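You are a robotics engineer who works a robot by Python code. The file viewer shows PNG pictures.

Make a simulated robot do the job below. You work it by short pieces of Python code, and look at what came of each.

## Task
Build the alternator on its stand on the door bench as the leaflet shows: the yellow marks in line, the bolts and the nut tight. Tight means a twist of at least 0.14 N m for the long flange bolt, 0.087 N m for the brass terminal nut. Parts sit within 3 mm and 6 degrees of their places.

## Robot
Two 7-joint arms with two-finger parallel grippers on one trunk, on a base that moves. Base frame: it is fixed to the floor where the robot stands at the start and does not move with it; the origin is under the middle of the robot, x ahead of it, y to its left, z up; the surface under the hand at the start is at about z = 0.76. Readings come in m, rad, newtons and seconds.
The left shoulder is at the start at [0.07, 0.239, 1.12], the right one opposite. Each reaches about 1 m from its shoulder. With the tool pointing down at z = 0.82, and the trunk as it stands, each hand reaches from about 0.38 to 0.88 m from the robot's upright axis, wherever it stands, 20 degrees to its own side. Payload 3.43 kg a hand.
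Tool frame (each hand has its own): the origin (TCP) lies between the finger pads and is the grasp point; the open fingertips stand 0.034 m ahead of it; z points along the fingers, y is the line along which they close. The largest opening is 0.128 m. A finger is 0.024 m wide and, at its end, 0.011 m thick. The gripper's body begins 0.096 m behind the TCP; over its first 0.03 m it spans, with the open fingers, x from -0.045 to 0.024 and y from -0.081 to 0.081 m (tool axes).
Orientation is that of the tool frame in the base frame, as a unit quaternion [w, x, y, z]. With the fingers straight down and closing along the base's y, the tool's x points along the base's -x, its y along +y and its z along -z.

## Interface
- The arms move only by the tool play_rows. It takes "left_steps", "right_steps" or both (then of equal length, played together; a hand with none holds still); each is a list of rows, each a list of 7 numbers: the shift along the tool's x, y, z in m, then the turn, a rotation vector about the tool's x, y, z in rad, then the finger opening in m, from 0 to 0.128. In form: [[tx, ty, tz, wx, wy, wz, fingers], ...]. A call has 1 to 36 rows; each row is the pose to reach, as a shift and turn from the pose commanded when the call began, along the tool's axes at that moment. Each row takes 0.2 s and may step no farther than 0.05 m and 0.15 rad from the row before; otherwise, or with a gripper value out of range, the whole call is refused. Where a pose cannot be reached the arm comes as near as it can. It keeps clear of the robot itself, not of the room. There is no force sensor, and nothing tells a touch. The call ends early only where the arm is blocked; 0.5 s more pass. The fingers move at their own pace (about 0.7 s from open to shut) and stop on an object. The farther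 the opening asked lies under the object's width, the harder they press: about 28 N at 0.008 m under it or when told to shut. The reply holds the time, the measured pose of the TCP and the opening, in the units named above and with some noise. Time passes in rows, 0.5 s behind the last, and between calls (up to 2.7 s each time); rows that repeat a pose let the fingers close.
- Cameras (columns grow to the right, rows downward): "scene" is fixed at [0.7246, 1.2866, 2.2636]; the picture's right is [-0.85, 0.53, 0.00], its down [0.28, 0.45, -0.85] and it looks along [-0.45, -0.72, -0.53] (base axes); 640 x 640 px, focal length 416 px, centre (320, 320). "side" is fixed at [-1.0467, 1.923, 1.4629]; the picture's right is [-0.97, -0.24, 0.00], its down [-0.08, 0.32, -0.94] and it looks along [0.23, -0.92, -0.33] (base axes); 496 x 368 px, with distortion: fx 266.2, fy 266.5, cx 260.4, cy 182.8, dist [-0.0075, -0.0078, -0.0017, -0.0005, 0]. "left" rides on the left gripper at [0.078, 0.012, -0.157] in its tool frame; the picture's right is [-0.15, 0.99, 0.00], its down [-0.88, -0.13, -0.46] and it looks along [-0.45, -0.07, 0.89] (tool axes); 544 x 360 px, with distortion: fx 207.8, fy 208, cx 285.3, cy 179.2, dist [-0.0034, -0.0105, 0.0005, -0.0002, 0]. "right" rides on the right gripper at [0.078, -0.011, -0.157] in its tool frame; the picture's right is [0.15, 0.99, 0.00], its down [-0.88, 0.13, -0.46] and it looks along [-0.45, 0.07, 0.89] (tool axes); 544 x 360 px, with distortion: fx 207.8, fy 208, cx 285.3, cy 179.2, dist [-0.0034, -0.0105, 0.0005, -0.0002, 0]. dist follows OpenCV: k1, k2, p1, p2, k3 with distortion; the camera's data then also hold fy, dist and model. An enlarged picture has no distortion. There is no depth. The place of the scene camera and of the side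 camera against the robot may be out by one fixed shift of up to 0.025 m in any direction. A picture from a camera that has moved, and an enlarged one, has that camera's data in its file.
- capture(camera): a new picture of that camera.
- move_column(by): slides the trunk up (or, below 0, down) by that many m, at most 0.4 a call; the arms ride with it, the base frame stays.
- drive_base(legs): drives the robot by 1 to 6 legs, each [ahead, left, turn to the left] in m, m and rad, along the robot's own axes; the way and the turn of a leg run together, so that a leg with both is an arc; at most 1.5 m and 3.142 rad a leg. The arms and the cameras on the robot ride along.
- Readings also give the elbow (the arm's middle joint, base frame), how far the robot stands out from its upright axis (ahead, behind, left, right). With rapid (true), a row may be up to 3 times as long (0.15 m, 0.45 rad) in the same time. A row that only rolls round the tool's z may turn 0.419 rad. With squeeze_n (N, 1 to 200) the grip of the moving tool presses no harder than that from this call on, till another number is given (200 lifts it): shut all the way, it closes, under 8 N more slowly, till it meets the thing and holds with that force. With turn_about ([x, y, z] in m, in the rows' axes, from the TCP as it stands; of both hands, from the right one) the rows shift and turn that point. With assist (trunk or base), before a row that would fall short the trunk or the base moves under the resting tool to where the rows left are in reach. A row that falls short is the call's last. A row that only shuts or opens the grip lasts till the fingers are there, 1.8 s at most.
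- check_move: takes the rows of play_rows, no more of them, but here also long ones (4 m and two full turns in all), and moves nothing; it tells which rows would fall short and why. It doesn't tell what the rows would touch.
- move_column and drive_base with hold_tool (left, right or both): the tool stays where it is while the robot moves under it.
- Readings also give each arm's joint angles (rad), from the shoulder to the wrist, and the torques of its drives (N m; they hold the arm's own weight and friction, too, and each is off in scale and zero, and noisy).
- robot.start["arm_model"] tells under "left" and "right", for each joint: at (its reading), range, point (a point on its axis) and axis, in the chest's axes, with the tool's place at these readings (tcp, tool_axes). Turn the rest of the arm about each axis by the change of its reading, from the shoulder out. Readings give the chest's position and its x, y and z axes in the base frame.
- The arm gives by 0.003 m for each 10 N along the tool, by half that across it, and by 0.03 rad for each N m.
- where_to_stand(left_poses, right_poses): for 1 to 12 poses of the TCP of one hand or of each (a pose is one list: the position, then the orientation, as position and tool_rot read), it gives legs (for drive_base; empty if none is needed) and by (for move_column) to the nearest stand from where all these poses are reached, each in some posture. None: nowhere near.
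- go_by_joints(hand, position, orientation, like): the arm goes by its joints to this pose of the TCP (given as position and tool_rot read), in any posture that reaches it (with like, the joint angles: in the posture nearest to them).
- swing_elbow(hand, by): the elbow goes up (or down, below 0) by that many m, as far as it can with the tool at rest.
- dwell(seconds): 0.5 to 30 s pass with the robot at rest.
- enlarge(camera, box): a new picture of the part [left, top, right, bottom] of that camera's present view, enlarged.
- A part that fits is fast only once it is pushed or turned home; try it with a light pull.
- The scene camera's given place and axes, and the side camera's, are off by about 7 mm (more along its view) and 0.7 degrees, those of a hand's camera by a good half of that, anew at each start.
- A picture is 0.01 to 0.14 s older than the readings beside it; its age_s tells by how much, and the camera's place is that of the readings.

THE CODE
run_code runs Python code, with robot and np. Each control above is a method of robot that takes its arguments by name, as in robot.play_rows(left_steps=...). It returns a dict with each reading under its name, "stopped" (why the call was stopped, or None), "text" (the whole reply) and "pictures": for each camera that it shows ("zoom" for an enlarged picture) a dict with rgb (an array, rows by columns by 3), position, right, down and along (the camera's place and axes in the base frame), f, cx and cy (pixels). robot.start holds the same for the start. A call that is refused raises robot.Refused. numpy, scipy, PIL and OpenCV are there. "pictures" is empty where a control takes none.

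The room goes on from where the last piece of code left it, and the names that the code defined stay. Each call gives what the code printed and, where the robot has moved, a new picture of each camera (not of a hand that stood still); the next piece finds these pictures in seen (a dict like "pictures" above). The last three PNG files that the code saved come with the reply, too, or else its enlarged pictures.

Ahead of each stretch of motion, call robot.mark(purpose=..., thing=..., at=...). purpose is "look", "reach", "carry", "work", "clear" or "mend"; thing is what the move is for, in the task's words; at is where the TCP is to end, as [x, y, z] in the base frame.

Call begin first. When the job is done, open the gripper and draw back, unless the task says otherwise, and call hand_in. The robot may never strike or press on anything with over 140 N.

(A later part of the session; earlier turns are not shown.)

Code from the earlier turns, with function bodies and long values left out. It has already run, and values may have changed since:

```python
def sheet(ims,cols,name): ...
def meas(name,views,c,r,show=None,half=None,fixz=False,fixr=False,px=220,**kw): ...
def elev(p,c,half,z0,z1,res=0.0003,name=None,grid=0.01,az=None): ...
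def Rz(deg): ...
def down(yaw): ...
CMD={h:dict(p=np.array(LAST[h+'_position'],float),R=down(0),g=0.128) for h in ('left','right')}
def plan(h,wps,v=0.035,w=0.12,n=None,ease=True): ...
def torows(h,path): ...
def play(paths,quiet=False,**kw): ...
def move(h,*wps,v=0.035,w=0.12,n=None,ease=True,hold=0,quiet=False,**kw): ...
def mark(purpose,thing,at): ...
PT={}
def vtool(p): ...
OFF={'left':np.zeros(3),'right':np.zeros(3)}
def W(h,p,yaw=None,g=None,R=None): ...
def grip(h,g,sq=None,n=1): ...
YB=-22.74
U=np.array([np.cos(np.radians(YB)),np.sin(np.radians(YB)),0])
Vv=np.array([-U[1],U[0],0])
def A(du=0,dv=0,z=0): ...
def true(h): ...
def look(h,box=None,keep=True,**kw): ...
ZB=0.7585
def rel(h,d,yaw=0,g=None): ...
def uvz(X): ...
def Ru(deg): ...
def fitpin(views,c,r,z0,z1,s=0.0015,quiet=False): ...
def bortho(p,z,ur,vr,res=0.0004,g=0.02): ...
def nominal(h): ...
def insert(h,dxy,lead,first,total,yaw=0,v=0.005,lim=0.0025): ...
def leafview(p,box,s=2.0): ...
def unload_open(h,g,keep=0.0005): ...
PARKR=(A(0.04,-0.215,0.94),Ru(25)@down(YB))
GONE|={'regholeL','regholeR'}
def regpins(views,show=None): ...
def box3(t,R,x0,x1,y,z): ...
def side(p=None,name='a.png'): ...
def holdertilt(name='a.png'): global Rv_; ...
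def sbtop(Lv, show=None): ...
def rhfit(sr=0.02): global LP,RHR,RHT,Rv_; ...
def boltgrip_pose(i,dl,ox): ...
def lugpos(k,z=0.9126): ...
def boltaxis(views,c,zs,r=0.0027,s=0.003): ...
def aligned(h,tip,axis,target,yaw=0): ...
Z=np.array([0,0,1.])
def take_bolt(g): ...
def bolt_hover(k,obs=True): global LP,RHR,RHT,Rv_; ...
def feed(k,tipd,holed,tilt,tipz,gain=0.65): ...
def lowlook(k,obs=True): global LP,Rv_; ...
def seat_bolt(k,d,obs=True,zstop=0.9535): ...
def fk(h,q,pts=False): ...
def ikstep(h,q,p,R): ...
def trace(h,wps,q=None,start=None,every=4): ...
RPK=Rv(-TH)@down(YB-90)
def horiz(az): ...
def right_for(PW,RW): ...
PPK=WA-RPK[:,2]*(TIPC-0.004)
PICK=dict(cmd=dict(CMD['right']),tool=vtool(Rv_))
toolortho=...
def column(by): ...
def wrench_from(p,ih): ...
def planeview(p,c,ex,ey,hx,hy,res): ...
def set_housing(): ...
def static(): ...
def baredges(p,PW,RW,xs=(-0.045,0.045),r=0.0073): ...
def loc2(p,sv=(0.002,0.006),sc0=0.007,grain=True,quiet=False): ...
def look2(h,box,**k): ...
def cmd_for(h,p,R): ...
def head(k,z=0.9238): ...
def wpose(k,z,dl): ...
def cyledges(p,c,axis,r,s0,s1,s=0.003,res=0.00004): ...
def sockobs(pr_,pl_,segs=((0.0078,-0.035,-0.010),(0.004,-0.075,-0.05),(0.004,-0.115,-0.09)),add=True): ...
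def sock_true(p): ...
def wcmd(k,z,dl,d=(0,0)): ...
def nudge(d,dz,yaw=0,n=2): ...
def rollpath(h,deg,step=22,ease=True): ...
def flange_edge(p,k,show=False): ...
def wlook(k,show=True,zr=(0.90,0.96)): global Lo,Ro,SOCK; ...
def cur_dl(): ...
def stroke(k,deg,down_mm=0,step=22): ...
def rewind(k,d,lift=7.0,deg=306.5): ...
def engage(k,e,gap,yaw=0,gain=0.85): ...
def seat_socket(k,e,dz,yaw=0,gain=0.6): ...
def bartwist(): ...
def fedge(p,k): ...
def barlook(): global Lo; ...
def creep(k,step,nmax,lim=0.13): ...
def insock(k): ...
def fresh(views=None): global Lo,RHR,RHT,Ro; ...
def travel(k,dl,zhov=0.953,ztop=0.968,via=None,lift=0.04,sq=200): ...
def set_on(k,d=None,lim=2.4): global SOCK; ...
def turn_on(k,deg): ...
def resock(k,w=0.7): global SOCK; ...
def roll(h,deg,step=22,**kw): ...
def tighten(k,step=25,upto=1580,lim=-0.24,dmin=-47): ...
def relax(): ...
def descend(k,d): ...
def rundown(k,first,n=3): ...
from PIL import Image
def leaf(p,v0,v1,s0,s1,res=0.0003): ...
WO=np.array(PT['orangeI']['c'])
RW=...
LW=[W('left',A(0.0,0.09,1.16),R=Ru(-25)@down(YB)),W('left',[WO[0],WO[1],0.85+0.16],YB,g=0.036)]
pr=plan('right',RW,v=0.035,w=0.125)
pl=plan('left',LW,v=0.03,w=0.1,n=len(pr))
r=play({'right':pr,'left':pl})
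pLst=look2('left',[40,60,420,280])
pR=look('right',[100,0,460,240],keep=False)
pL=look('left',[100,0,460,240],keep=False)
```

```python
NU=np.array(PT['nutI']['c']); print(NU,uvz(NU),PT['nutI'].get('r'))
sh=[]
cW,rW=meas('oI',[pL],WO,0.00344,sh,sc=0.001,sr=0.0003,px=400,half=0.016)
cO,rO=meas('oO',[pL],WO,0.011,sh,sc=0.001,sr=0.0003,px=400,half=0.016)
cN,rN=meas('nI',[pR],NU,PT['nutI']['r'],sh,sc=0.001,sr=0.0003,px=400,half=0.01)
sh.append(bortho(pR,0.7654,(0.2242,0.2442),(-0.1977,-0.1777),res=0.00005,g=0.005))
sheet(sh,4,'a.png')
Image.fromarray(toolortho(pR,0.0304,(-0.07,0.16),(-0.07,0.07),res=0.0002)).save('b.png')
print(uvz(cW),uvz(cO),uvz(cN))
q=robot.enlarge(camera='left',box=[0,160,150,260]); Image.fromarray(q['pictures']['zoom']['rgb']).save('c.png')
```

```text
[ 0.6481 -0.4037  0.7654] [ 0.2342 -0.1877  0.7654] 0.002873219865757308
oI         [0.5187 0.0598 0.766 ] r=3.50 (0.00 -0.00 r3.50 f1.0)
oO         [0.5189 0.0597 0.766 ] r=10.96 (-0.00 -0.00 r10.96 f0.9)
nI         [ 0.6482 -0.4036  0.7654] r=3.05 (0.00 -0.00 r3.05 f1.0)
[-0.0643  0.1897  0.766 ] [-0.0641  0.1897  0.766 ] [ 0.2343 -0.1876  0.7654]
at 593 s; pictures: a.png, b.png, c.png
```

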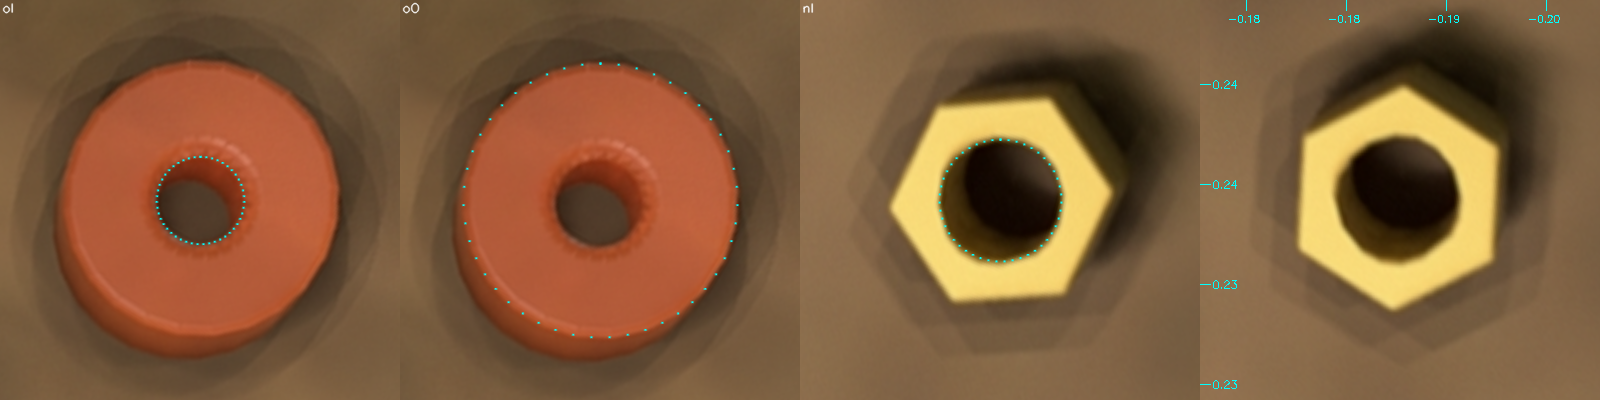

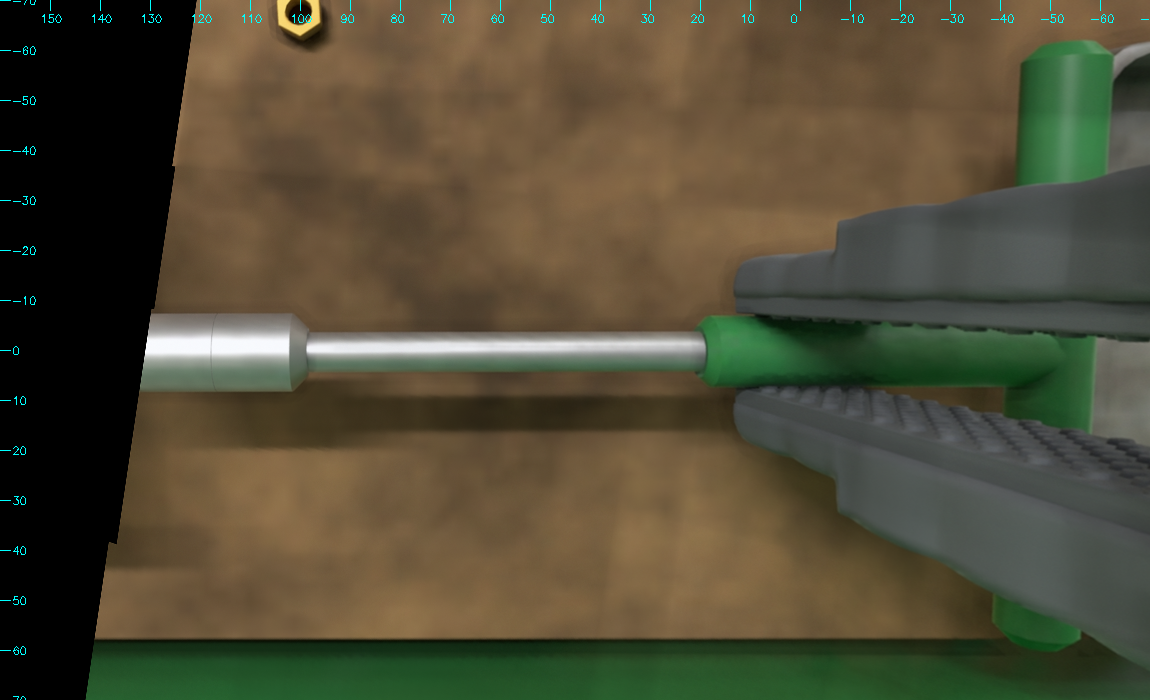

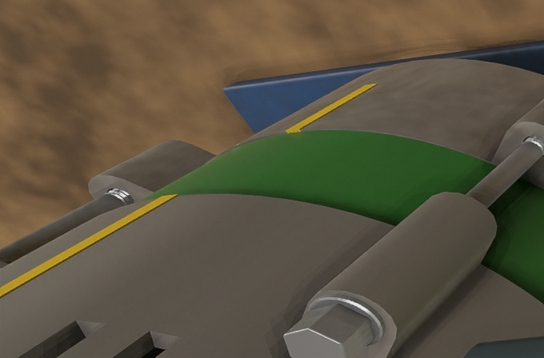

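```python
NUT=cN.copy(); YN=YB-2.5; WO=(cW+cO)/2
mark('carry','socket wrench',PPK)
z0=OFF['right'][2]
move('right',W('right',PPK+0.012*Z,R=RPK),W('right',PPK+0.0002*Z,R=RPK),v=0.012)
pR2=look('right',[100,0,460,240],keep=False); print(uvz(true('right')),uvz(PPK))
```

```text
right p [ 0.6796 -0.5297  0.7963] yaw -112.8 err mm [-1.1  2.4  2.1] mrad [ 0.4  0.6 -0.7] g 0.0133 
   q [ 1.54  0.99 -1.77  1.28 -1.58  1.28 -0.88] tau [22.93, 2.39, 7.59, -1.26, -0.26, -0.03, 0.15] elbow [0.3334, -0.5823, 1.1107]
right_389 0 circles med px 0.00 out [] 46 grain med mm 0.14 d [-0.34 -0.2  -0.21  1.98 -1.64 -2.33]
right true [ 0.6797 -0.5292  0.7963] yaw -112.72 off mm [-1.03  2.88  2.04] mrad [-0.7  0.4  0.3] reading-true [-0.08 -0.53  0.03]
[ 0.3118 -0.2912  0.7963] [ 0.3116 -0.2915  0.7966]
at 595 s; pictures: scene, right, side, a.png
```

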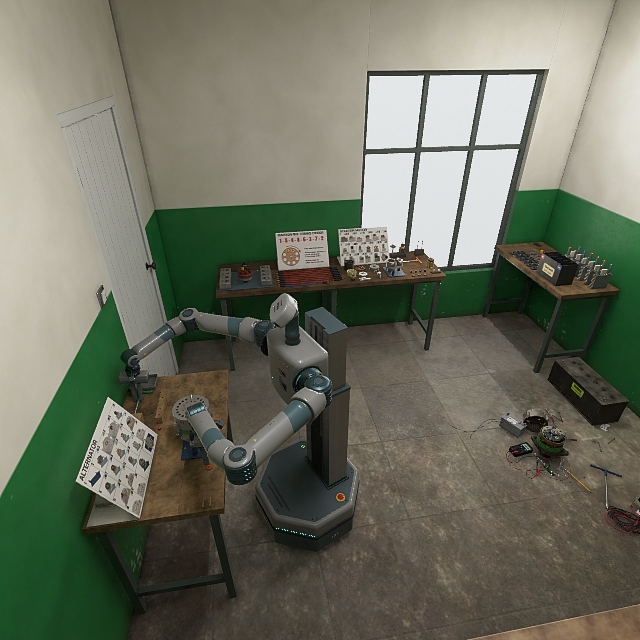

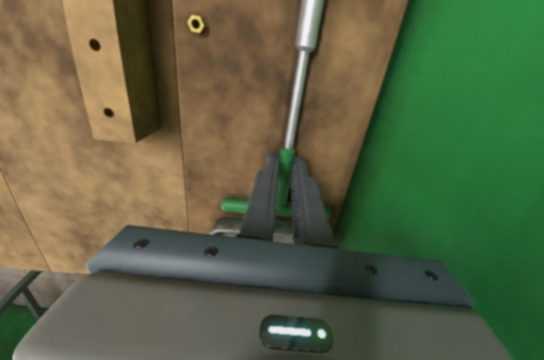

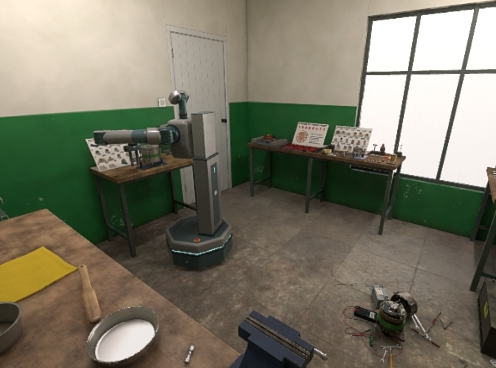

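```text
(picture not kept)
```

```python
mark('clear','socket wrench',true('right')+0.035*Z)
grip('right',0.022)
mark('reach','brass terminal nut',[NUT[0],NUT[1],0.835])
OFF['right']=np.array([-0.0012,0.002,0.0015])
wps=[W('right',PPK+0.03*Z-0.004*U,R=RPK),W('right',A(0.275,-0.255,0.85),R=Rz(22)@RPK,g=0.022),W('right',A(0.243,-0.20,0.85),YB-18),W('right',[NUT[0],NUT[1],0.835],YN,g=0.022)]
pr=plan('right',wps,v=0.03,w=0.12)
print(max(uvz(p+R@np.array([x,y,z]))[0] for p,R,g in pr for x in(-0.045,0.024) for y in(-0.081,0.081) for z in(-0.096,-0.126)))
print(robot.check_move(right_steps=torows('right',pr))['text'][:300])
r=play({'right':pr})
pR3=look('right',[100,0,460,240],keep=False); print(uvz(true('right')),uvz(NUT))
```

```text
right opening 0.0223 t 595.7
0.3857509296525401
every row is in reach
right p [ 0.6481 -0.403   0.8349] yaw -25.1 err mm [-1.3  2.6  1.4] mrad [-2.4 -1.5  3. ] g 0.0223 
   q [ 1.6   0.94 -1.74  1.55 -1.55  1.43 -2.1 ] tau [21.68, 0.65, 7.84, -1.45, -0.07, 0.06, 0.06] elbow [0.3505, -0.5654, 1.1248]
right_390 1 circles med px 0.20 out [] 47 grain med mm 0.16 d [ 0.34  0.06 -0.27  0.12  1.6   0.21]
right true [ 0.6478 -0.4034  0.8354] yaw -25.06 off mm [-1.61  2.25  1.92] mrad [-1.1  0.7  3.2] reading-true [ 0.3   0.36 -0.52]
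[ 0.2338 -0.1875  0.8354] [ 0.2343 -0.1876  0.7654]
at 600 s; pictures: scene, right, side, a.png
```

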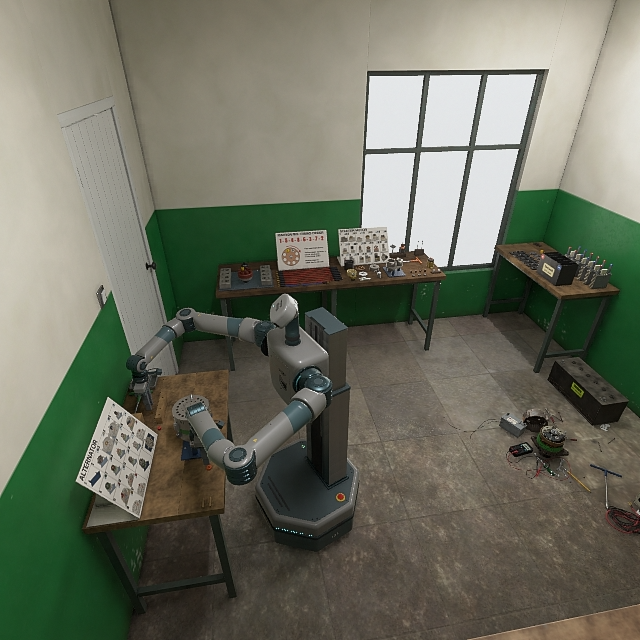

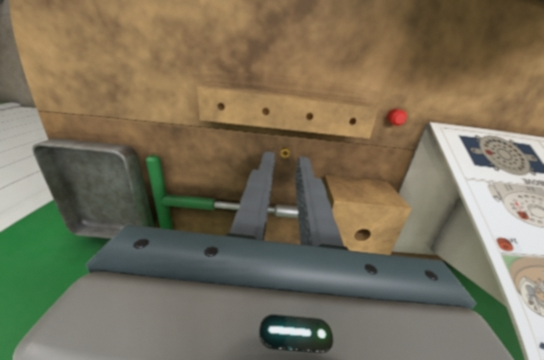

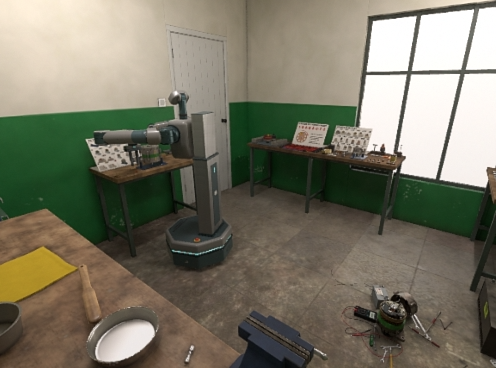

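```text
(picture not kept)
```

```python
sh=[]
cN2,rN2=meas('nI',[pR,pR2,pR3],NUT,0.00305,sh,sc=0.0007,sr=0.0002,px=330,half=0.01)
print(uvz(cN2))
CAP=A(0.1808,-0.0738,0.771)
sh.append(elev(pR3,CAP,0.0165,0.752,0.785,res=0.0001,grid=0.005))
sh.append(bortho(pR3,0.771,(0.1808-0.0165,0.1808+0.0165),(-0.0738-0.0165,-0.0738+0.0165),res=0.0001,g=0.01))
sheet(sh,5,'a.png')
Image.fromarray(bortho(pR3,0.7661,(0.24,0.39),(-0.37,-0.13),res=0.0003)).save('b.png')
```

```text
nI         [ 0.6482 -0.4036  0.7652] r=3.05 (0.01 0.03 r3.05 f1.0) (0.01 -0.00 r3.07 f0.9) (-0.03 -0.07 r3.00 f1.0)
[ 0.2342 -0.1876  0.7652]
at 600 s; pictures: a.png, b.png
```

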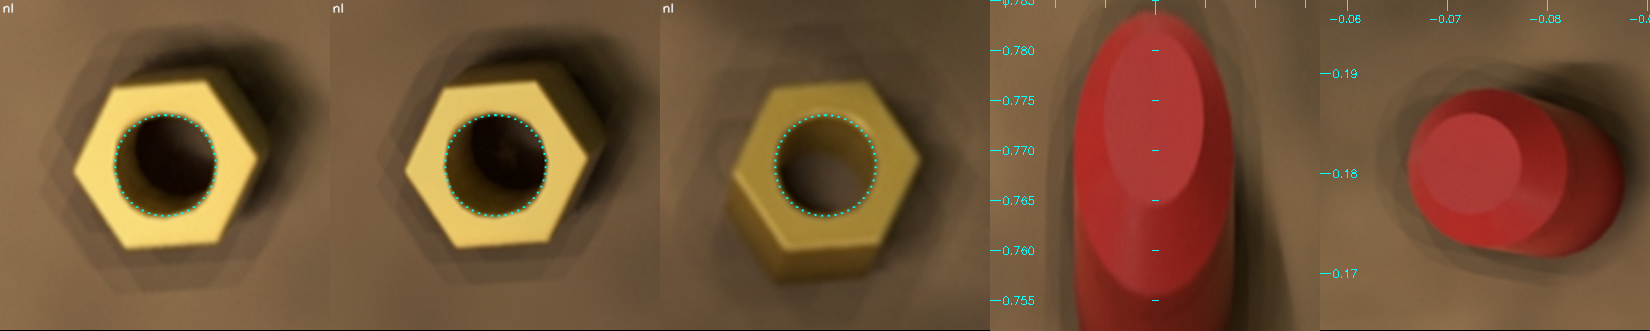

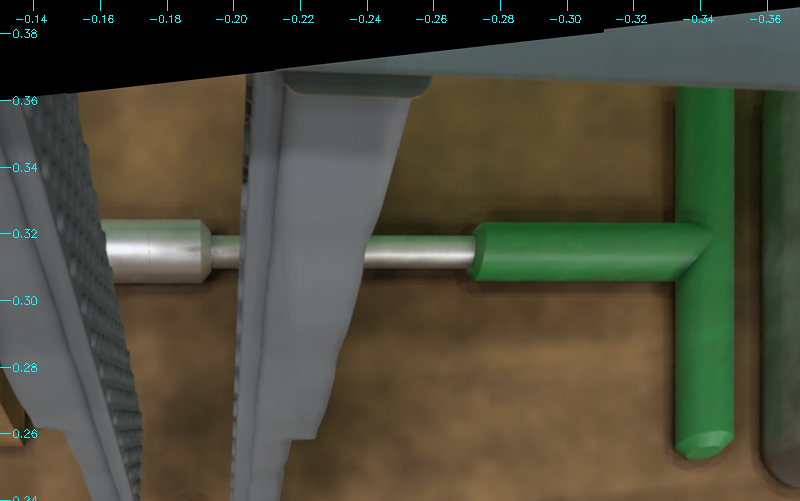

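```python
NUT=cN2.copy(); GONE.add('nutI')
ZN=ZB+0.035+0.0010
mark('reach','brass terminal nut',[NUT[0],NUT[1],ZN])
move('right',W('right',[NUT[0],NUT[1],ZN+0.012],YN-0.15,g=0.018),W('right',[NUT[0],NUT[1],ZN],YN-0.15,g=0.018),v=0.012)
pR4=look('right',[100,0,460,240],keep=False)
sh=[]; c4,_=meas('nI',[pR4],NUT,0.00305,sh,sc=0.0007,sr=0.0002,px=500,half=0.02)
tt,Rt=vtool(pR4); print('nut top in tool mm',np.round(Rt.T@(c4-tt)*1e3,2)); sheet(sh,1,'a.png')
```

```text
right p [ 0.648  -0.4042  0.7937] yaw -25.2 err mm [-1.8  1.7  1.1] mrad [0.  0.  3.6] g 0.0184 
   q [ 1.54  0.92 -1.76  1.52 -1.58  1.35 -2.1 ] tau [21.95, 1.64, 7.64, -1.01, -0.24, -0.02, 0.16] elbow [0.3542, -0.5609, 1.1075]
right_391 0 circles med px 0.00 out [] 31 grain med mm 0.13 d [-0.24 -0.04  0.09  0.63 -0.73 -0.46]
right true [ 0.6488 -0.4043  0.7942] yaw -25.15 off mm [-1.02  1.6   1.66] mrad [2.5 3.7 4.3] reading-true [-0.76  0.05 -0.54]
nI         [ 0.6481 -0.4037  0.7652] r=3.04 (0.00 -0.00 r3.04 f1.0)
nut top in tool mm [ 0.72  0.23 29.07]
at 602 s; pictures: scene, right, side, a.png
```

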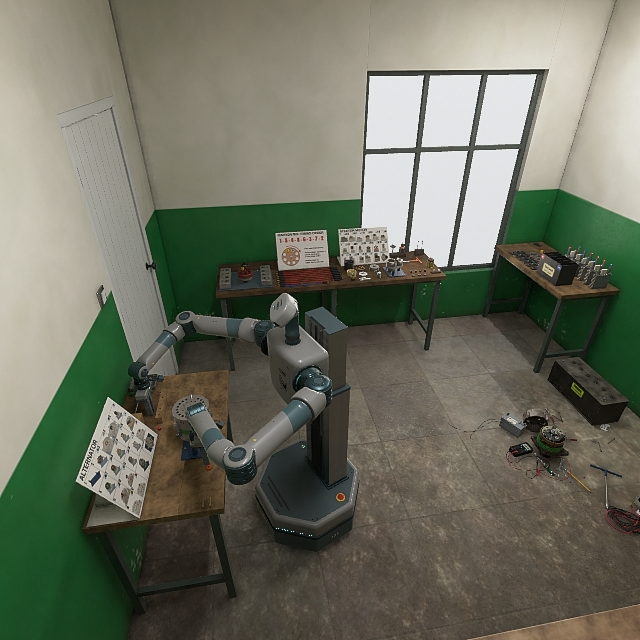

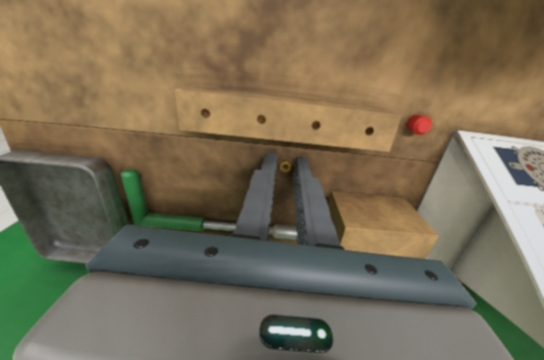

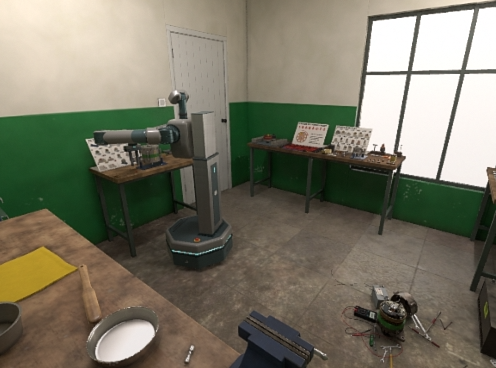

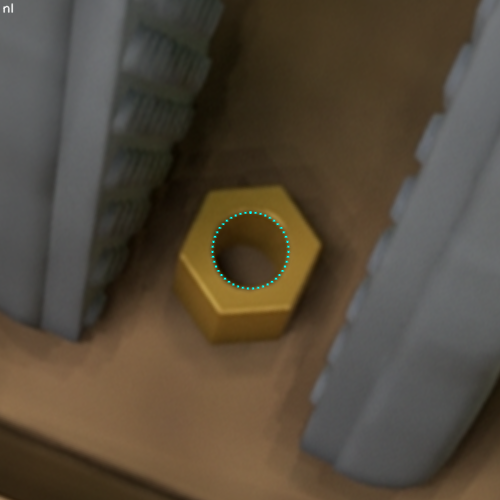

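```python
c=CMD['right']
play({'right':[(c['p']+0.0005*c['R'][:,0],c['R'],0.014)]},quiet=True)
grip('right',0,sq=200)
pR5=look('right',[100,0,460,240],keep=False)
sh=[]; c5,_=meas('nI',[pR5],NUT,0.00305,sh,sc=0.0007,sr=0.0002,px=500,half=0.02)
tt,Rt=vtool(pR5); IHN=Rt.T@(c5-tt); print('nut top in tool mm',np.round(IHN*1e3,2))
GONE.add('orangeI')
ZWO=ZB+0.035+0.0012
mark('reach','orange washer',[WO[0],WO[1],ZWO])
move('left',W('left',[WO[0],WO[1],ZWO+0.015],YB,g=0.031),W('left',[WO[0],WO[1],ZWO],YB,g=0.031),v=0.015)
pL4=look('left',[100,0,460,240],keep=False)
c4,_=meas('oI',[pL4],WO,0.0035,sh,sc=0.0007,sr=0.0002,px=500,half=0.025)
tt,Rt=vtool(pL4); print('washer top in tool mm',np.round(Rt.T@(c4-tt)*1e3,2)); sheet(sh,2,'a.png')
```

```text
right opening 0.0092 t 602.9
right_392 0 circles med px 0.00 out [] 30 grain med mm 0.17 d [-0.28 -0.05  0.14  0.7  -0.65 -0.45]
right true [ 0.6484 -0.4041  0.7942] yaw -25.12 off mm [-0.98  1.52  1.6 ] mrad [4.1 4.4 4.7] reading-true [-0.75  0.12 -0.48]
nI         [ 0.6481 -0.4038  0.7652] r=3.03 (0.00 0.00 r3.03 f0.9)
nut top in tool mm [ 0.16  0.12 29.01]
left p [0.518  0.0598 0.7937] yaw -22.6 err mm [-2.1  1.1  1. ] mrad [ 2.  -0.4  2.5] g 0.0311 
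   q [ 1.48  0.44 -1.71  1.96 -1.72  1.44 -2.  ] tau [25.58, -0.75, 9.04, 0.2, -0.05, 0.06, 0.05] elbow [0.4704, 0.3942, 1.0813]
left_393 0 circles med px 0.00 out [] 56 grain med mm 0.14 d [-0.15 -0.15  0.96  0.53 -0.42  0.14]
left true [0.5188 0.0603 0.7935] yaw -22.55 off mm [-1.25  1.53  0.77] mrad [-1.7  1.4  3.4] reading-true [-0.83 -0.46  0.24]
oI         [0.5187 0.0599 0.766 ] r=3.46 (-0.00 -0.00 r3.46 f0.9)
washer top in tool mm [-0.03 -0.35 27.43]
at 604 s; pictures: scene, right, left, side, a.png
```

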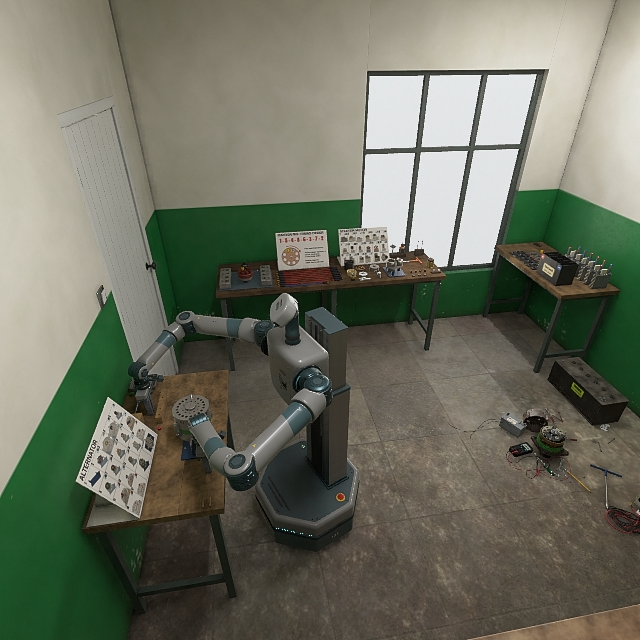

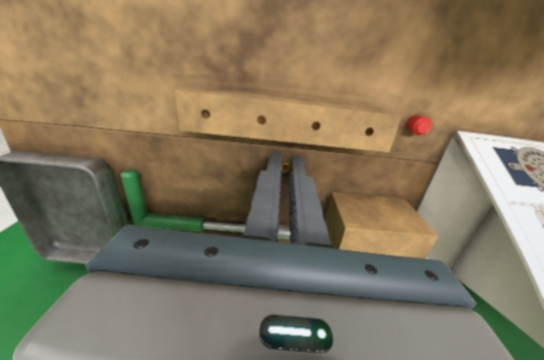

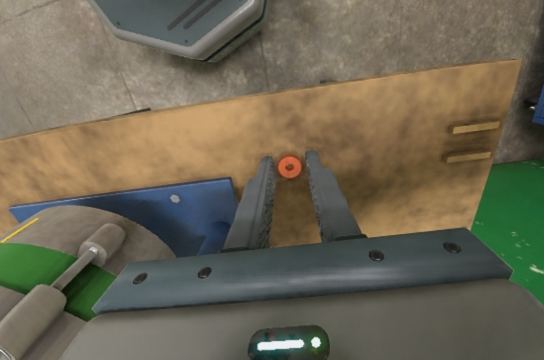

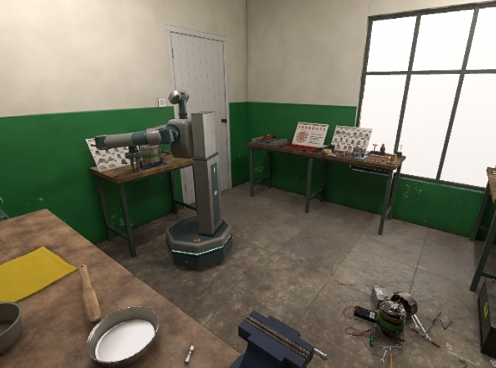

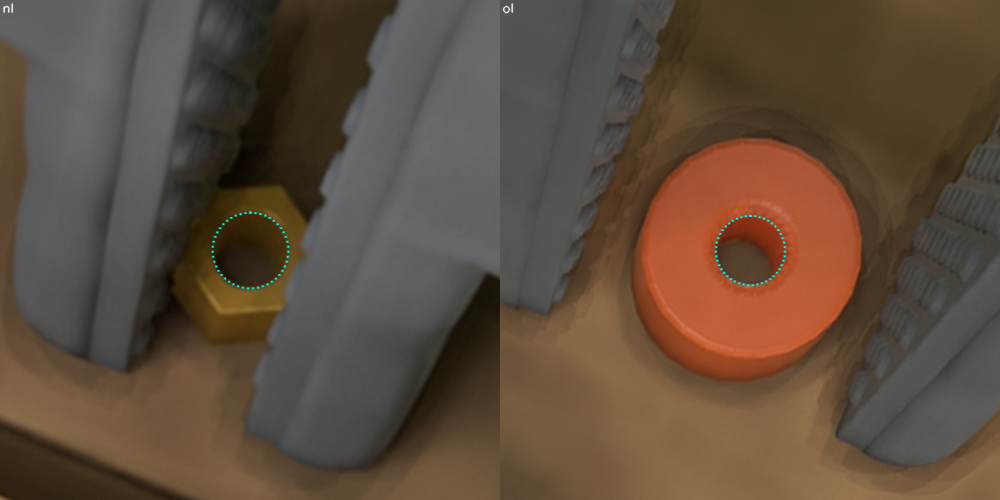

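```python
c=CMD['left']
play({'left':[(c['p']+0.0008*Z,c['R'],0.026)]},quiet=True)
grip('left',0,sq=25)
pL5=look('left',[100,0,460,240],keep=False)
sh=[]; c5,_=meas('oI',[pL5],WO,0.0035,sh,sc=0.0007,sr=0.0002,px=500,half=0.025)
tt,Rt=vtool(pL5); IHW=Rt.T@(c5-tt); print('washer top in tool mm',np.round(IHW*1e3,2))
ST=A(0.00054,-0.0542,0.971)
sh.append(elev(pLst,ST,0.025,0.935,0.985,res=0.0001,grid=0.005)); sheet(sh,2,'a.png')
```

```text
left opening 0.0202 t 605.7
left_394 0 circles med px 0.00 out [] 58 grain med mm 0.19 d [-0.26  0.62  0.31 -0.23 -0.02  0.18]
left true [0.5188 0.0594 0.7948] yaw -22.48 off mm [-1.31  0.69  1.28] mrad [1.6 1.5 4.6] reading-true [-0.88  1.28 -0.16]
oI         [0.5187 0.0595 0.766 ] r=3.48 (-0.00 -0.00 r3.48 f0.9)
washer top in tool mm [ 0.05  0.06 28.73]
at 606 s; pictures: scene, left, side, a.png
```

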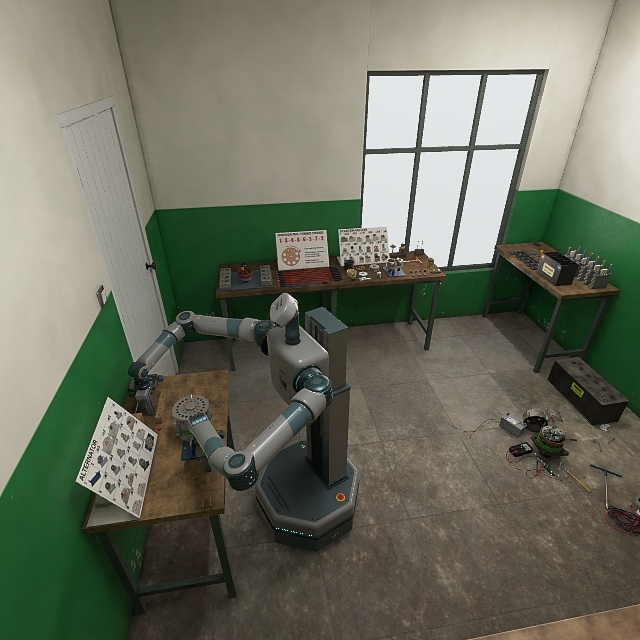

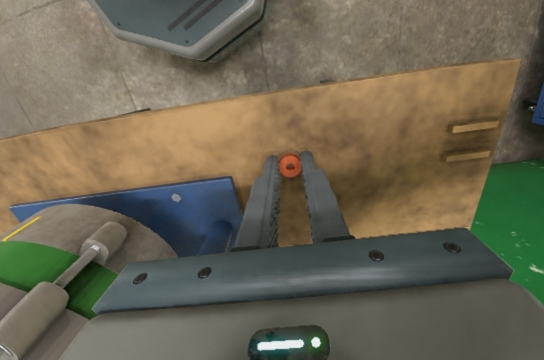

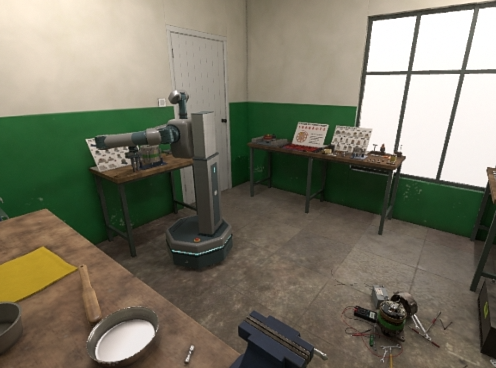

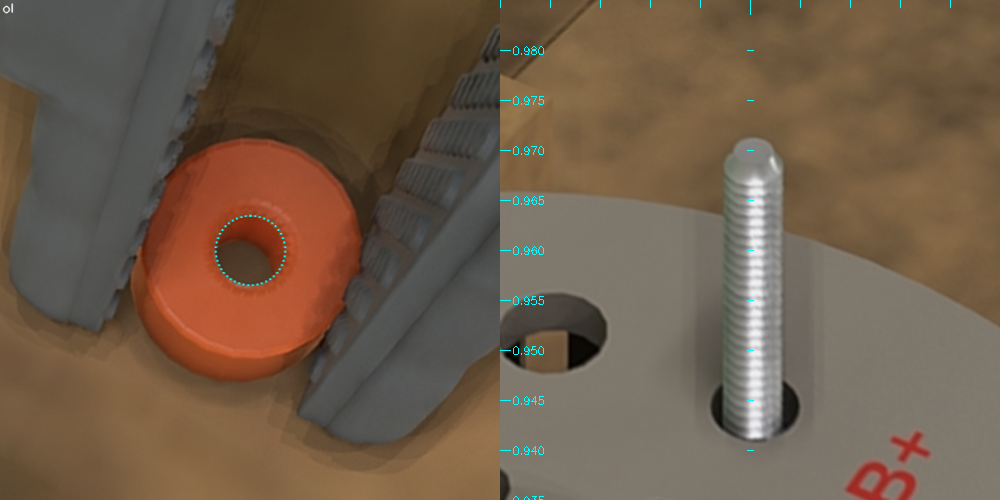

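```python
ST=A(0.00054,-0.0542,0.970)
HW=0.0362
OFF['left']=np.array([-0.0012,0.001,0.0012]); nominal('right')
lw=[W('left',A(-0.063,0.188,0.88)),W('left',A(-0.052,0.16,0.98)),W('left',A(-0.03,0.07,1.028)),W('left',A(-0.004,-0.035,1.028)),W('left',[ST[0],ST[1],0.977+HW],YB)]
rw=[W('right',[NUT[0],NUT[1],0.85]),W('right',A(0.16,-0.205,0.915),R=Ru(12)@down(YB)),W('right',PARKR[0],R=PARKR[1])]
pl=plan('left',lw,v=0.035); pr=plan('right',rw,v=0.03,w=0.1,n=len(pl)-3)
print(len(pl),robot.check_move(left_steps=torows('left',pl),right_steps=torows('right',pr+[pr[-1]]*3))['text'][:300])
mark('carry','orange washer',[ST[0],ST[1],0.977+HW])
r=play({'left':pl,'right':pr}); print(r['stopped'])
pL=look('left',[100,0,460,240],keep=False); pR=look('right',[140,0,544,250],keep=False)
```

```text
15 every row is in reach
left p [ 0.4832 -0.1913  1.0137] yaw -22.5 err mm [-2.2 -0.1  1.7] mrad [4.7 3.1 4.4] g 0.0201 
   q [ 1.82 -0.14 -1.5   1.5  -1.33  1.63 -1.88] tau [25.28, 1.85, 9.61, -2.21, -0.08, -0.08, 0.12] elbow [0.478, 0.1477, 1.2289]
right p [ 0.4573 -0.3531  0.9403] yaw -22.8 err mm [-1.7  1.6  1.7] mrad [-1.9  2.  -0.9] g 0.0092 
   q [ 1.68  1.44 -1.57  2.24 -1.34  1.24 -1.96] tau [10.16, -0.53, 7.21, -1.4, 0.09, -0.52, 0.08] elbow [0.1576, -0.6614, 1.1324]
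None
left_395 24 circles med px 0.19 out [] 135 grain med mm 0.20 d [-1.3  -0.93 -0.37 -0.71 -1.39  0.34]
left true [ 0.4837 -0.1912  1.0128] yaw -22.51 off mm [-1.72  0.09  0.81] mrad [2.9 0.6 3.9] reading-true [-0.48 -0.15  0.89]
right_396 12 circles med px 0.42 out [] 70 grain med mm 0.22 d [-0.71 -0.57  1.89  0.84 -0.25  0.48]
right true [ 0.4573 -0.3536  0.9403] yaw -22.91 off mm [-1.74  1.05  1.74] mrad [-2.7  1.6 -2.7] reading-true [ 0.01  0.55 -0.04]
at 609 s; pictures: scene, right, left, side, a.png
```

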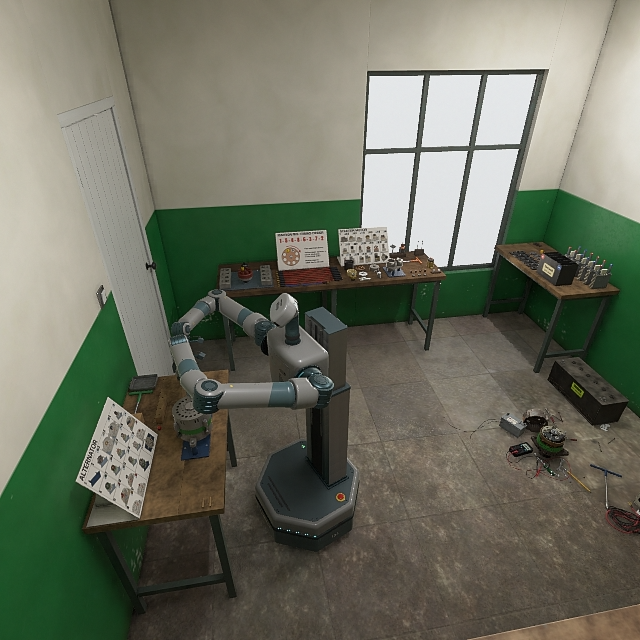

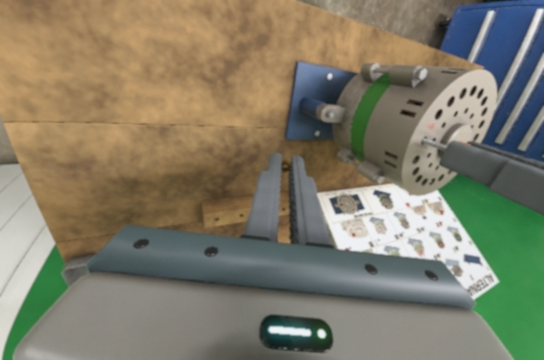

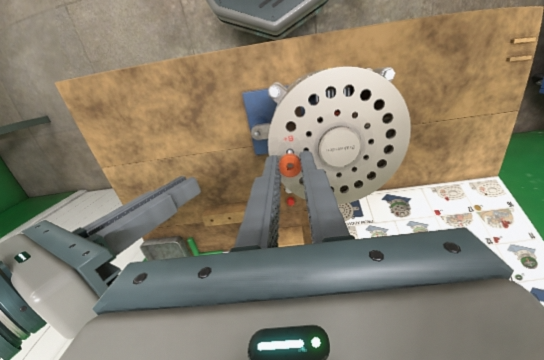

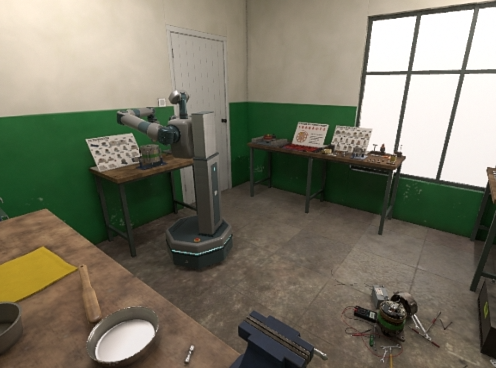

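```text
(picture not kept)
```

```python
sh=[]
tt,Rt=vtool(pL); cw,_=meas('oI',[pL],tt+Rt@IHW,0.0035,sh,sc=0.001,sr=0.0002,px=500,half=0.025)
print('in hand',np.round(Rt.T@(cw-tt)*1e3,2), 'washer uvz',np.round(uvz(cw)*1e3,2))
for z0,z1 in[(0.948,0.956),(0.957,0.965)]:
    s=fitpin([pLst,pR],ST,0.0029,z0,z1); print(np.round(uvz(np.r_[s,0])*1e3,2))
s=fitpin([pL,pR],ST,0.0029,0.945,0.950); print(np.round(uvz(np.r_[s,0])*1e3,2))
sh.append(elev(pR,ST,0.025,0.94,0.99,res=0.0001,grid=0.005)); sh.append(elev(pL,ST,0.025,0.92,0.97,res=0.0001,grid=0.005))
tt,Rt=vtool(pR); 
sh.append(toolortho(pR,0.029,(-0.0125,0.0125),(-0.0125,0.0125),res=0.00005,g=0.005))
sheet(sh,4,'a.png')
```

```text
oI         [ 0.4836 -0.1909  0.9841] r=3.55 (0.00 -0.00 r3.55 f0.8)
in hand [ 0.1   0.1  28.73] washer uvz [  0.26 -55.07 984.09]
pin d mm [-0.55 -0.14] [(np.float64(0.56), 'r2.60', 3.7), (np.float64(-0.38), 'r2.94', 5.0)]
[  0.09 -54.54   0.  ]
pin d mm [-0.27  0.35] [(np.float64(0.22), 'r2.90', 3.7), (np.float64(-0.42), 'r2.94', 12.7)]
[  0.16 -53.98   0.  ]
pin d mm [-0.38  0.19] [(np.float64(0.0), 'r3.00', 5.7), (np.float64(-0.42), 'r2.90', 2.5)]
[  0.12 -54.17   0.  ]
at 609 s; pictures: a.png
```

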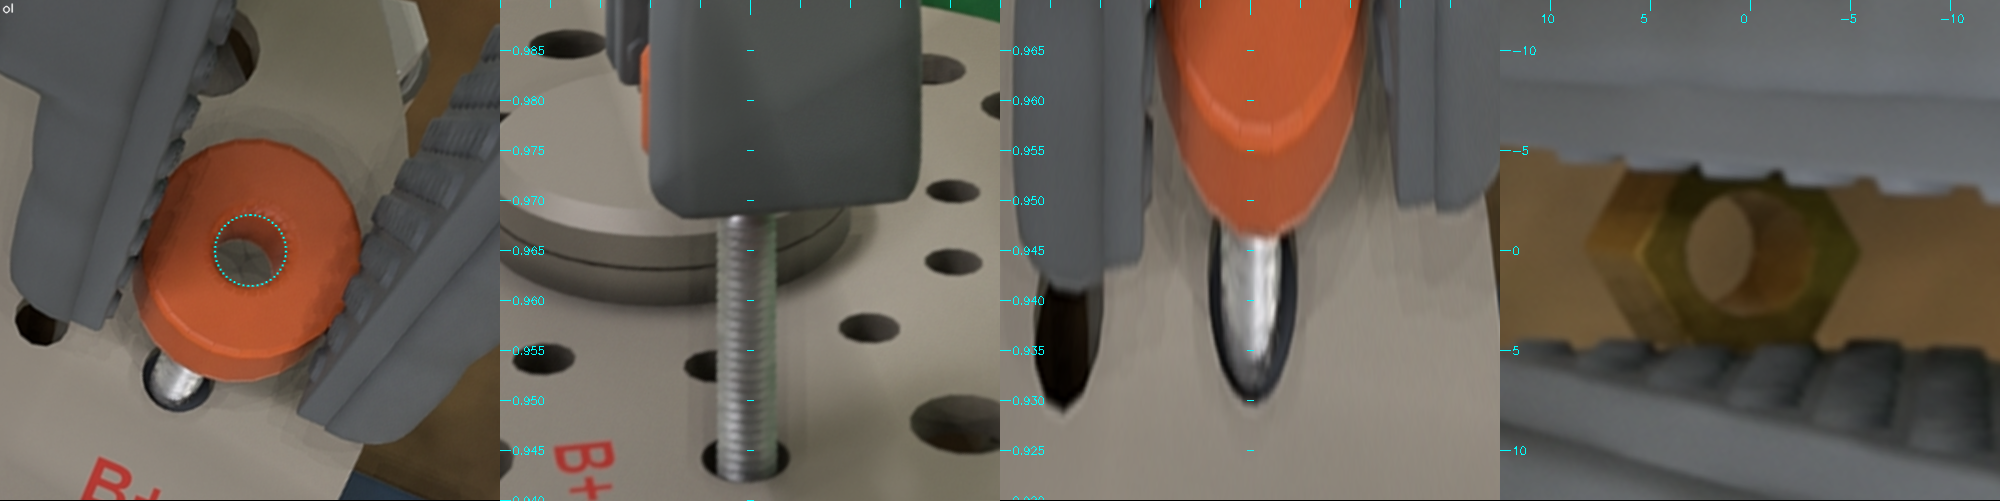

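```python
ST=A(0.00013,-0.05415,0.970)
d=(-0.0003*U+0.0009*Vv)*0.85
mark('carry','orange washer',[ST[0],ST[1],0.9447+HW])
ok=insert('left',d[:2],0.003,0.013,0.0318,v=0.008); print(ok)
pL=look('left',[100,0,460,240],keep=False); pR=look('right',[140,0,544,250],keep=False)
sh=[]
tt,Rt=vtool(pL); cw,_=meas('oO',[pL],tt+Rt@IHW,0.01096,sh,sc=0.001,sr=0.0002,px=500,half=0.025)
print('in hand',np.round(Rt.T@(cw-tt)*1e3,2), 'washer uvz',np.round(uvz(cw)*1e3,2))
sh.append(elev(pR,ST,0.025,0.925,0.975,res=0.0001,grid=0.005)); sheet(sh,2,'a.png')
```

```text
stage 1 lag mm 0.6
stage 2 lag mm 0.2
True
left_397 25 circles med px 0.20 out [] 88 grain med mm 0.19 d [-0.55 -1.2  -1.29 -1.03 -1.18  0.08]
left true [ 0.4833 -0.1897  0.981 ] yaw -22.52 off mm [-2.2   0.74  0.82] mrad [2.  0.  3.9] reading-true [0.04 0.2  0.18]
right_398 9 circles med px 0.27 out [] 68 grain med mm 0.22 d [-0.76 -0.51  1.79  0.87 -0.27  0.44]
right true [ 0.4573 -0.3535  0.9404] yaw -22.90 off mm [-1.76  1.18  1.79] mrad [-2.7  1.5 -2.7] reading-true [0.02 0.52 0.01]
oO         [ 0.4834 -0.1896  0.9523] r=10.98 (0.00 0.00 r10.98 f0.7)
in hand [-0.13  0.09 28.73] washer uvz [ -0.43 -53.91 952.29]
at 611 s; pictures: scene, left, side, a.png
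```

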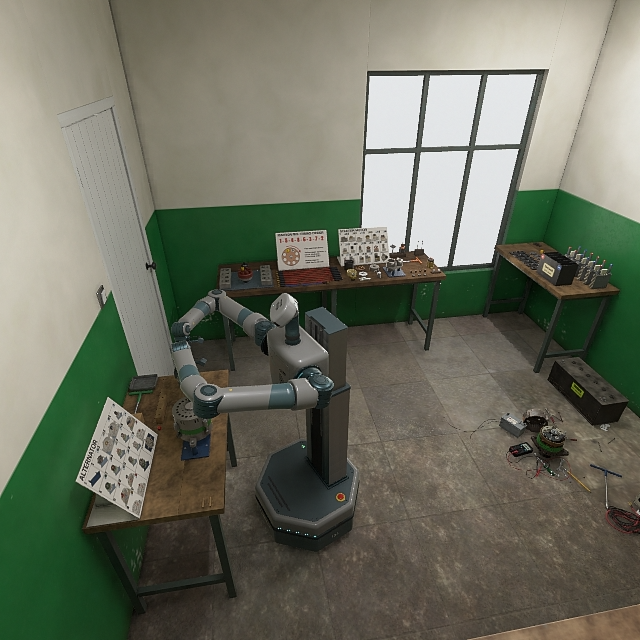

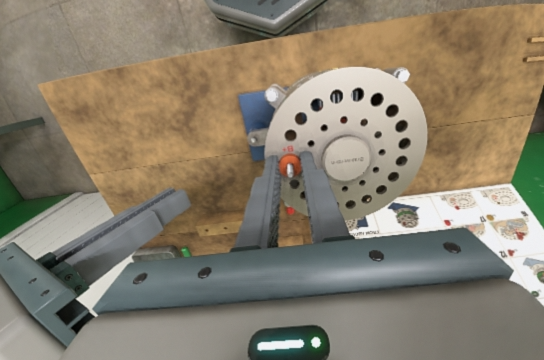

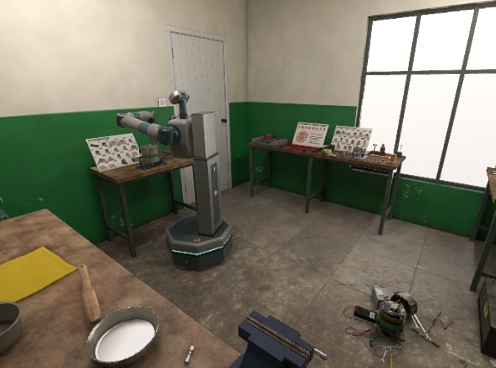

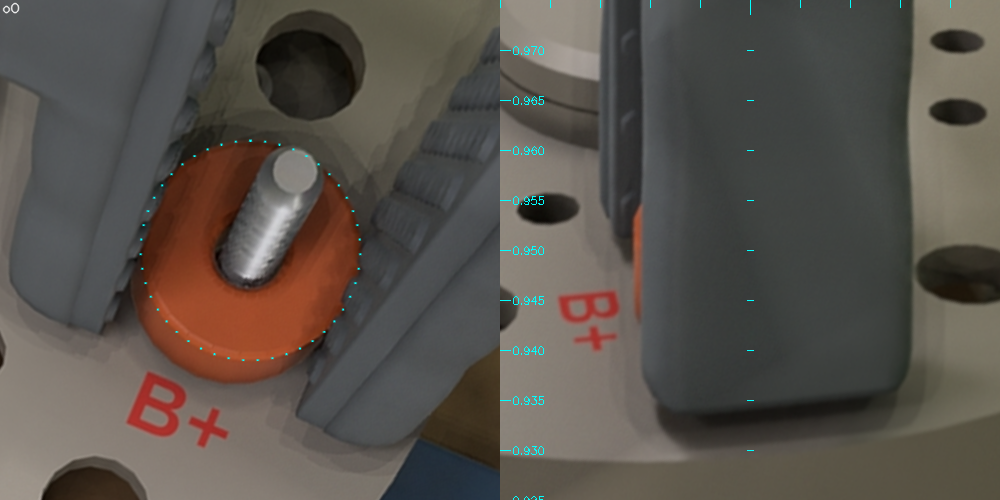

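```python
sh=[]; cs,rs=meas('stop',[pL],ST,0.0021,sh,sc=0.001,sr=0.0003,px=400,half=0.01); print(np.round(uvz(cs)*1e3,2))
OBL=(A(0.045,0.14,0.96),Ru(-25)@down(YB))
mark('clear','orange washer',OBL[0])
grip('left',0.028)
HN=IHN[2]+(NUT[2]-ZB); print('nut bottom under TCP',HN)
for dy in(60,70,80,90):
    print(dy,robot.check_move(right_steps=torows('right',[(W('right',A(0.03,-0.17,1.02))[0],Ru(12)@down(YB+dy/3),0),(W('right',[ST[0],ST[1],1.012])[0],down(YB+dy),0)]))['text'][:300])
sheet(sh,1,'a.png')
```

```text
stop       [ 0.4837 -0.1901  0.97  ] r=2.00 (0.00 -0.00 r2.00 f0.9)
[  0.03 -54.22 970.  ]
left opening 0.0283 t 612.1
nut bottom under TCP 0.03568302357870063
60 right hand would fall short: row 2 (row 2: the arm would meet the other arm; short by 0.087 m and 0.524 rad; the last pose is in reach with the trunk moved by -0.3 m; with assist the robot looks for a place from which the rows are in reach)
70 right hand would fall short: row 2 (row 2: the arm would meet the other arm; short by 0.086 m and 0.611 rad; the last pose is in reach with the trunk moved by -0.3 m; with assist the robot looks for a place from which the rows are in reach)
80 right hand would fall short: row 2 (row 2: the arm would meet the other arm; short by 0.084 m and 0.663 rad; the last pose is in reach with the trunk moved by -0.3 m; with assist the robot looks for a place from which the rows are in reach)
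90 right hand would fall short: row 2 (row 2: the arm would meet the other arm; short by 0.079 m and 0.698 rad; the last pose is in reach with the trunk moved by -0.3 m; with assist the robot looks for a place from which the rows are in reach)
at 612 s; pictures: scene, left, side, a.png
```

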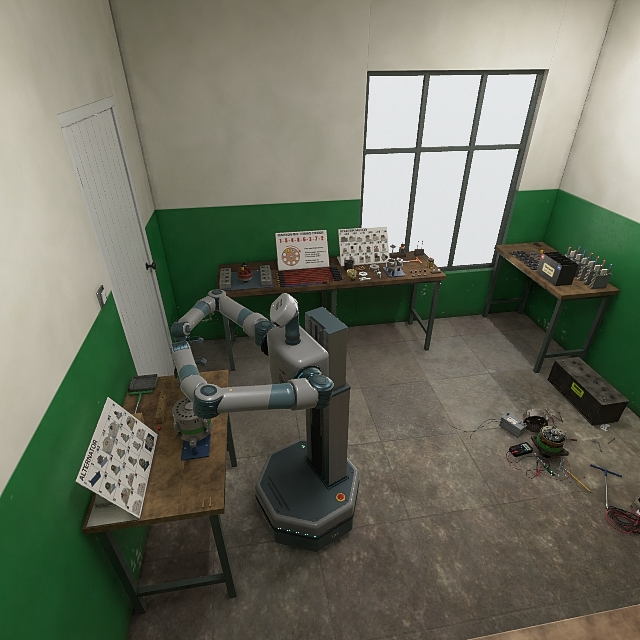

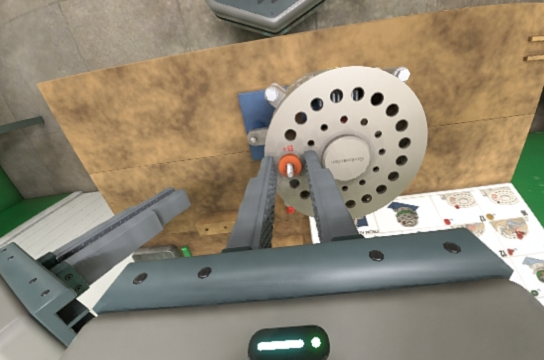

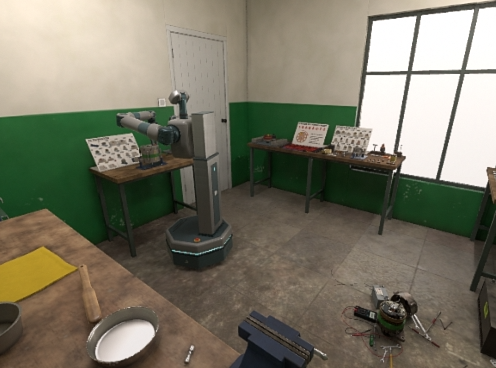

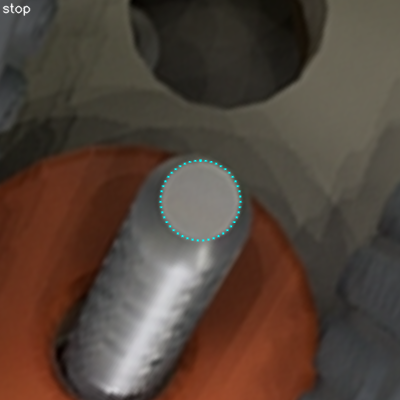

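```python
ST=A(0.0001,-0.0542,0.970)
OFF['left']=np.array([-0.0018,0.0008,0.001])
move('left',rel('left',[0,0,0.035]),W('left',A(0.02,0.04,1.03),R=Ru(-8)@down(YB)),W('left',A(0.04,0.115,1.0),R=Ru(-20)@down(YB)),W('left',OBL[0],R=OBL[1]),v=0.03,w=0.1)
pL=look('left',[0,0,400,250],keep=False); pR=look('right',[140,0,544,250],keep=False)
trace('right',[W('right',A(0.03,-0.17,1.01),R=Ru(12)@down(YB+25)),W('right',A(0.005,-0.08,1.03),YB+65),W('right',[ST[0],ST[1],1.011],YB+75)],every=5)
for z0,z1 in[(0.954,0.96),(0.96,0.967)]:
    s=fitpin([pL,pR],ST,0.0029,z0,z1); print(np.round(uvz(np.r_[s,0])*1e3,2))
sheet([elev(p,ST,0.025,0.93,0.98,res=0.0001,grid=0.005) for p in(pL,pR)],2,'a.png')
```

```text
left p [ 0.5996 -0.0272  0.9602] yaw -22.8 err mm [-2.5  1.9  1.2] mrad [ 2.3 -0.  -1.3] g 0.0283 
   q [ 1.54  0.36 -1.36  1.56 -1.3   1.45 -2.34] tau [28.66, -1.08, 9.77, -0.09, 0.2, -0.49, 0.01] elbow [0.4812, 0.3598, 1.1135]
left_399 28 circles med px 0.30 out [] 154 grain med mm 0.21 d [-0.26 -0.33  1.1   0.29 -0.33  0.25]
left true [ 0.6012 -0.0282  0.9599] yaw -22.80 off mm [-0.92  0.94  0.86] mrad [-0.4 -0.2 -0.8] reading-true [-1.55  0.99  0.34]
right_400 8 circles med px 0.41 out [] 90 grain med mm 0.19 d [-0.7  -0.58  1.82  0.86 -0.28  0.42]
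right true [ 0.4573 -0.3534  0.9404] yaw -22.91 off mm [-1.78  1.25  1.8 ] mrad [-2.7  1.5 -2.8] reading-true [0.05 0.55 0.  ]
4 [ 1.79  1.27 -1.52  2.2  -1.29  1.47 -2.1 ] err 0.0000 elbow [-0.07 -0.57  1.16] wrist [ 0.04 -0.25  1.22]
9 [ 1.84  1.05 -1.5   2.17 -1.26  1.61 -2.28] err 0.0000 elbow [-0.01 -0.5   1.19] wrist [ 0.03 -0.17  1.25]
14 [ 1.85  0.82 -1.5   2.13 -1.26  1.7  -2.56] err 0.0000 elbow [ 0.03 -0.41  1.21] wrist [ 0.01 -0.08  1.26]
18 [ 1.81  0.77 -1.51  2.13 -1.3   1.67 -2.68] err 0.0000 elbow [ 0.04 -0.39  1.2 ] wrist [ 0.   -0.05  1.25]
pin d mm [0.26 0.42] [(np.float64(-0.14), 'r2.94', 9.0), (np.float64(-0.02), 'r2.94', 6.3)]
[  0.17 -53.71   0.  ]
pin d mm [0.21 0.31] [(np.float64(-0.12), 'r2.92', 7.9), (np.float64(0.0), 'r2.96', 10.0)]
[  0.17 -53.84   0.  ]
at 615 s; pictures: scene, left, side, a.png
```

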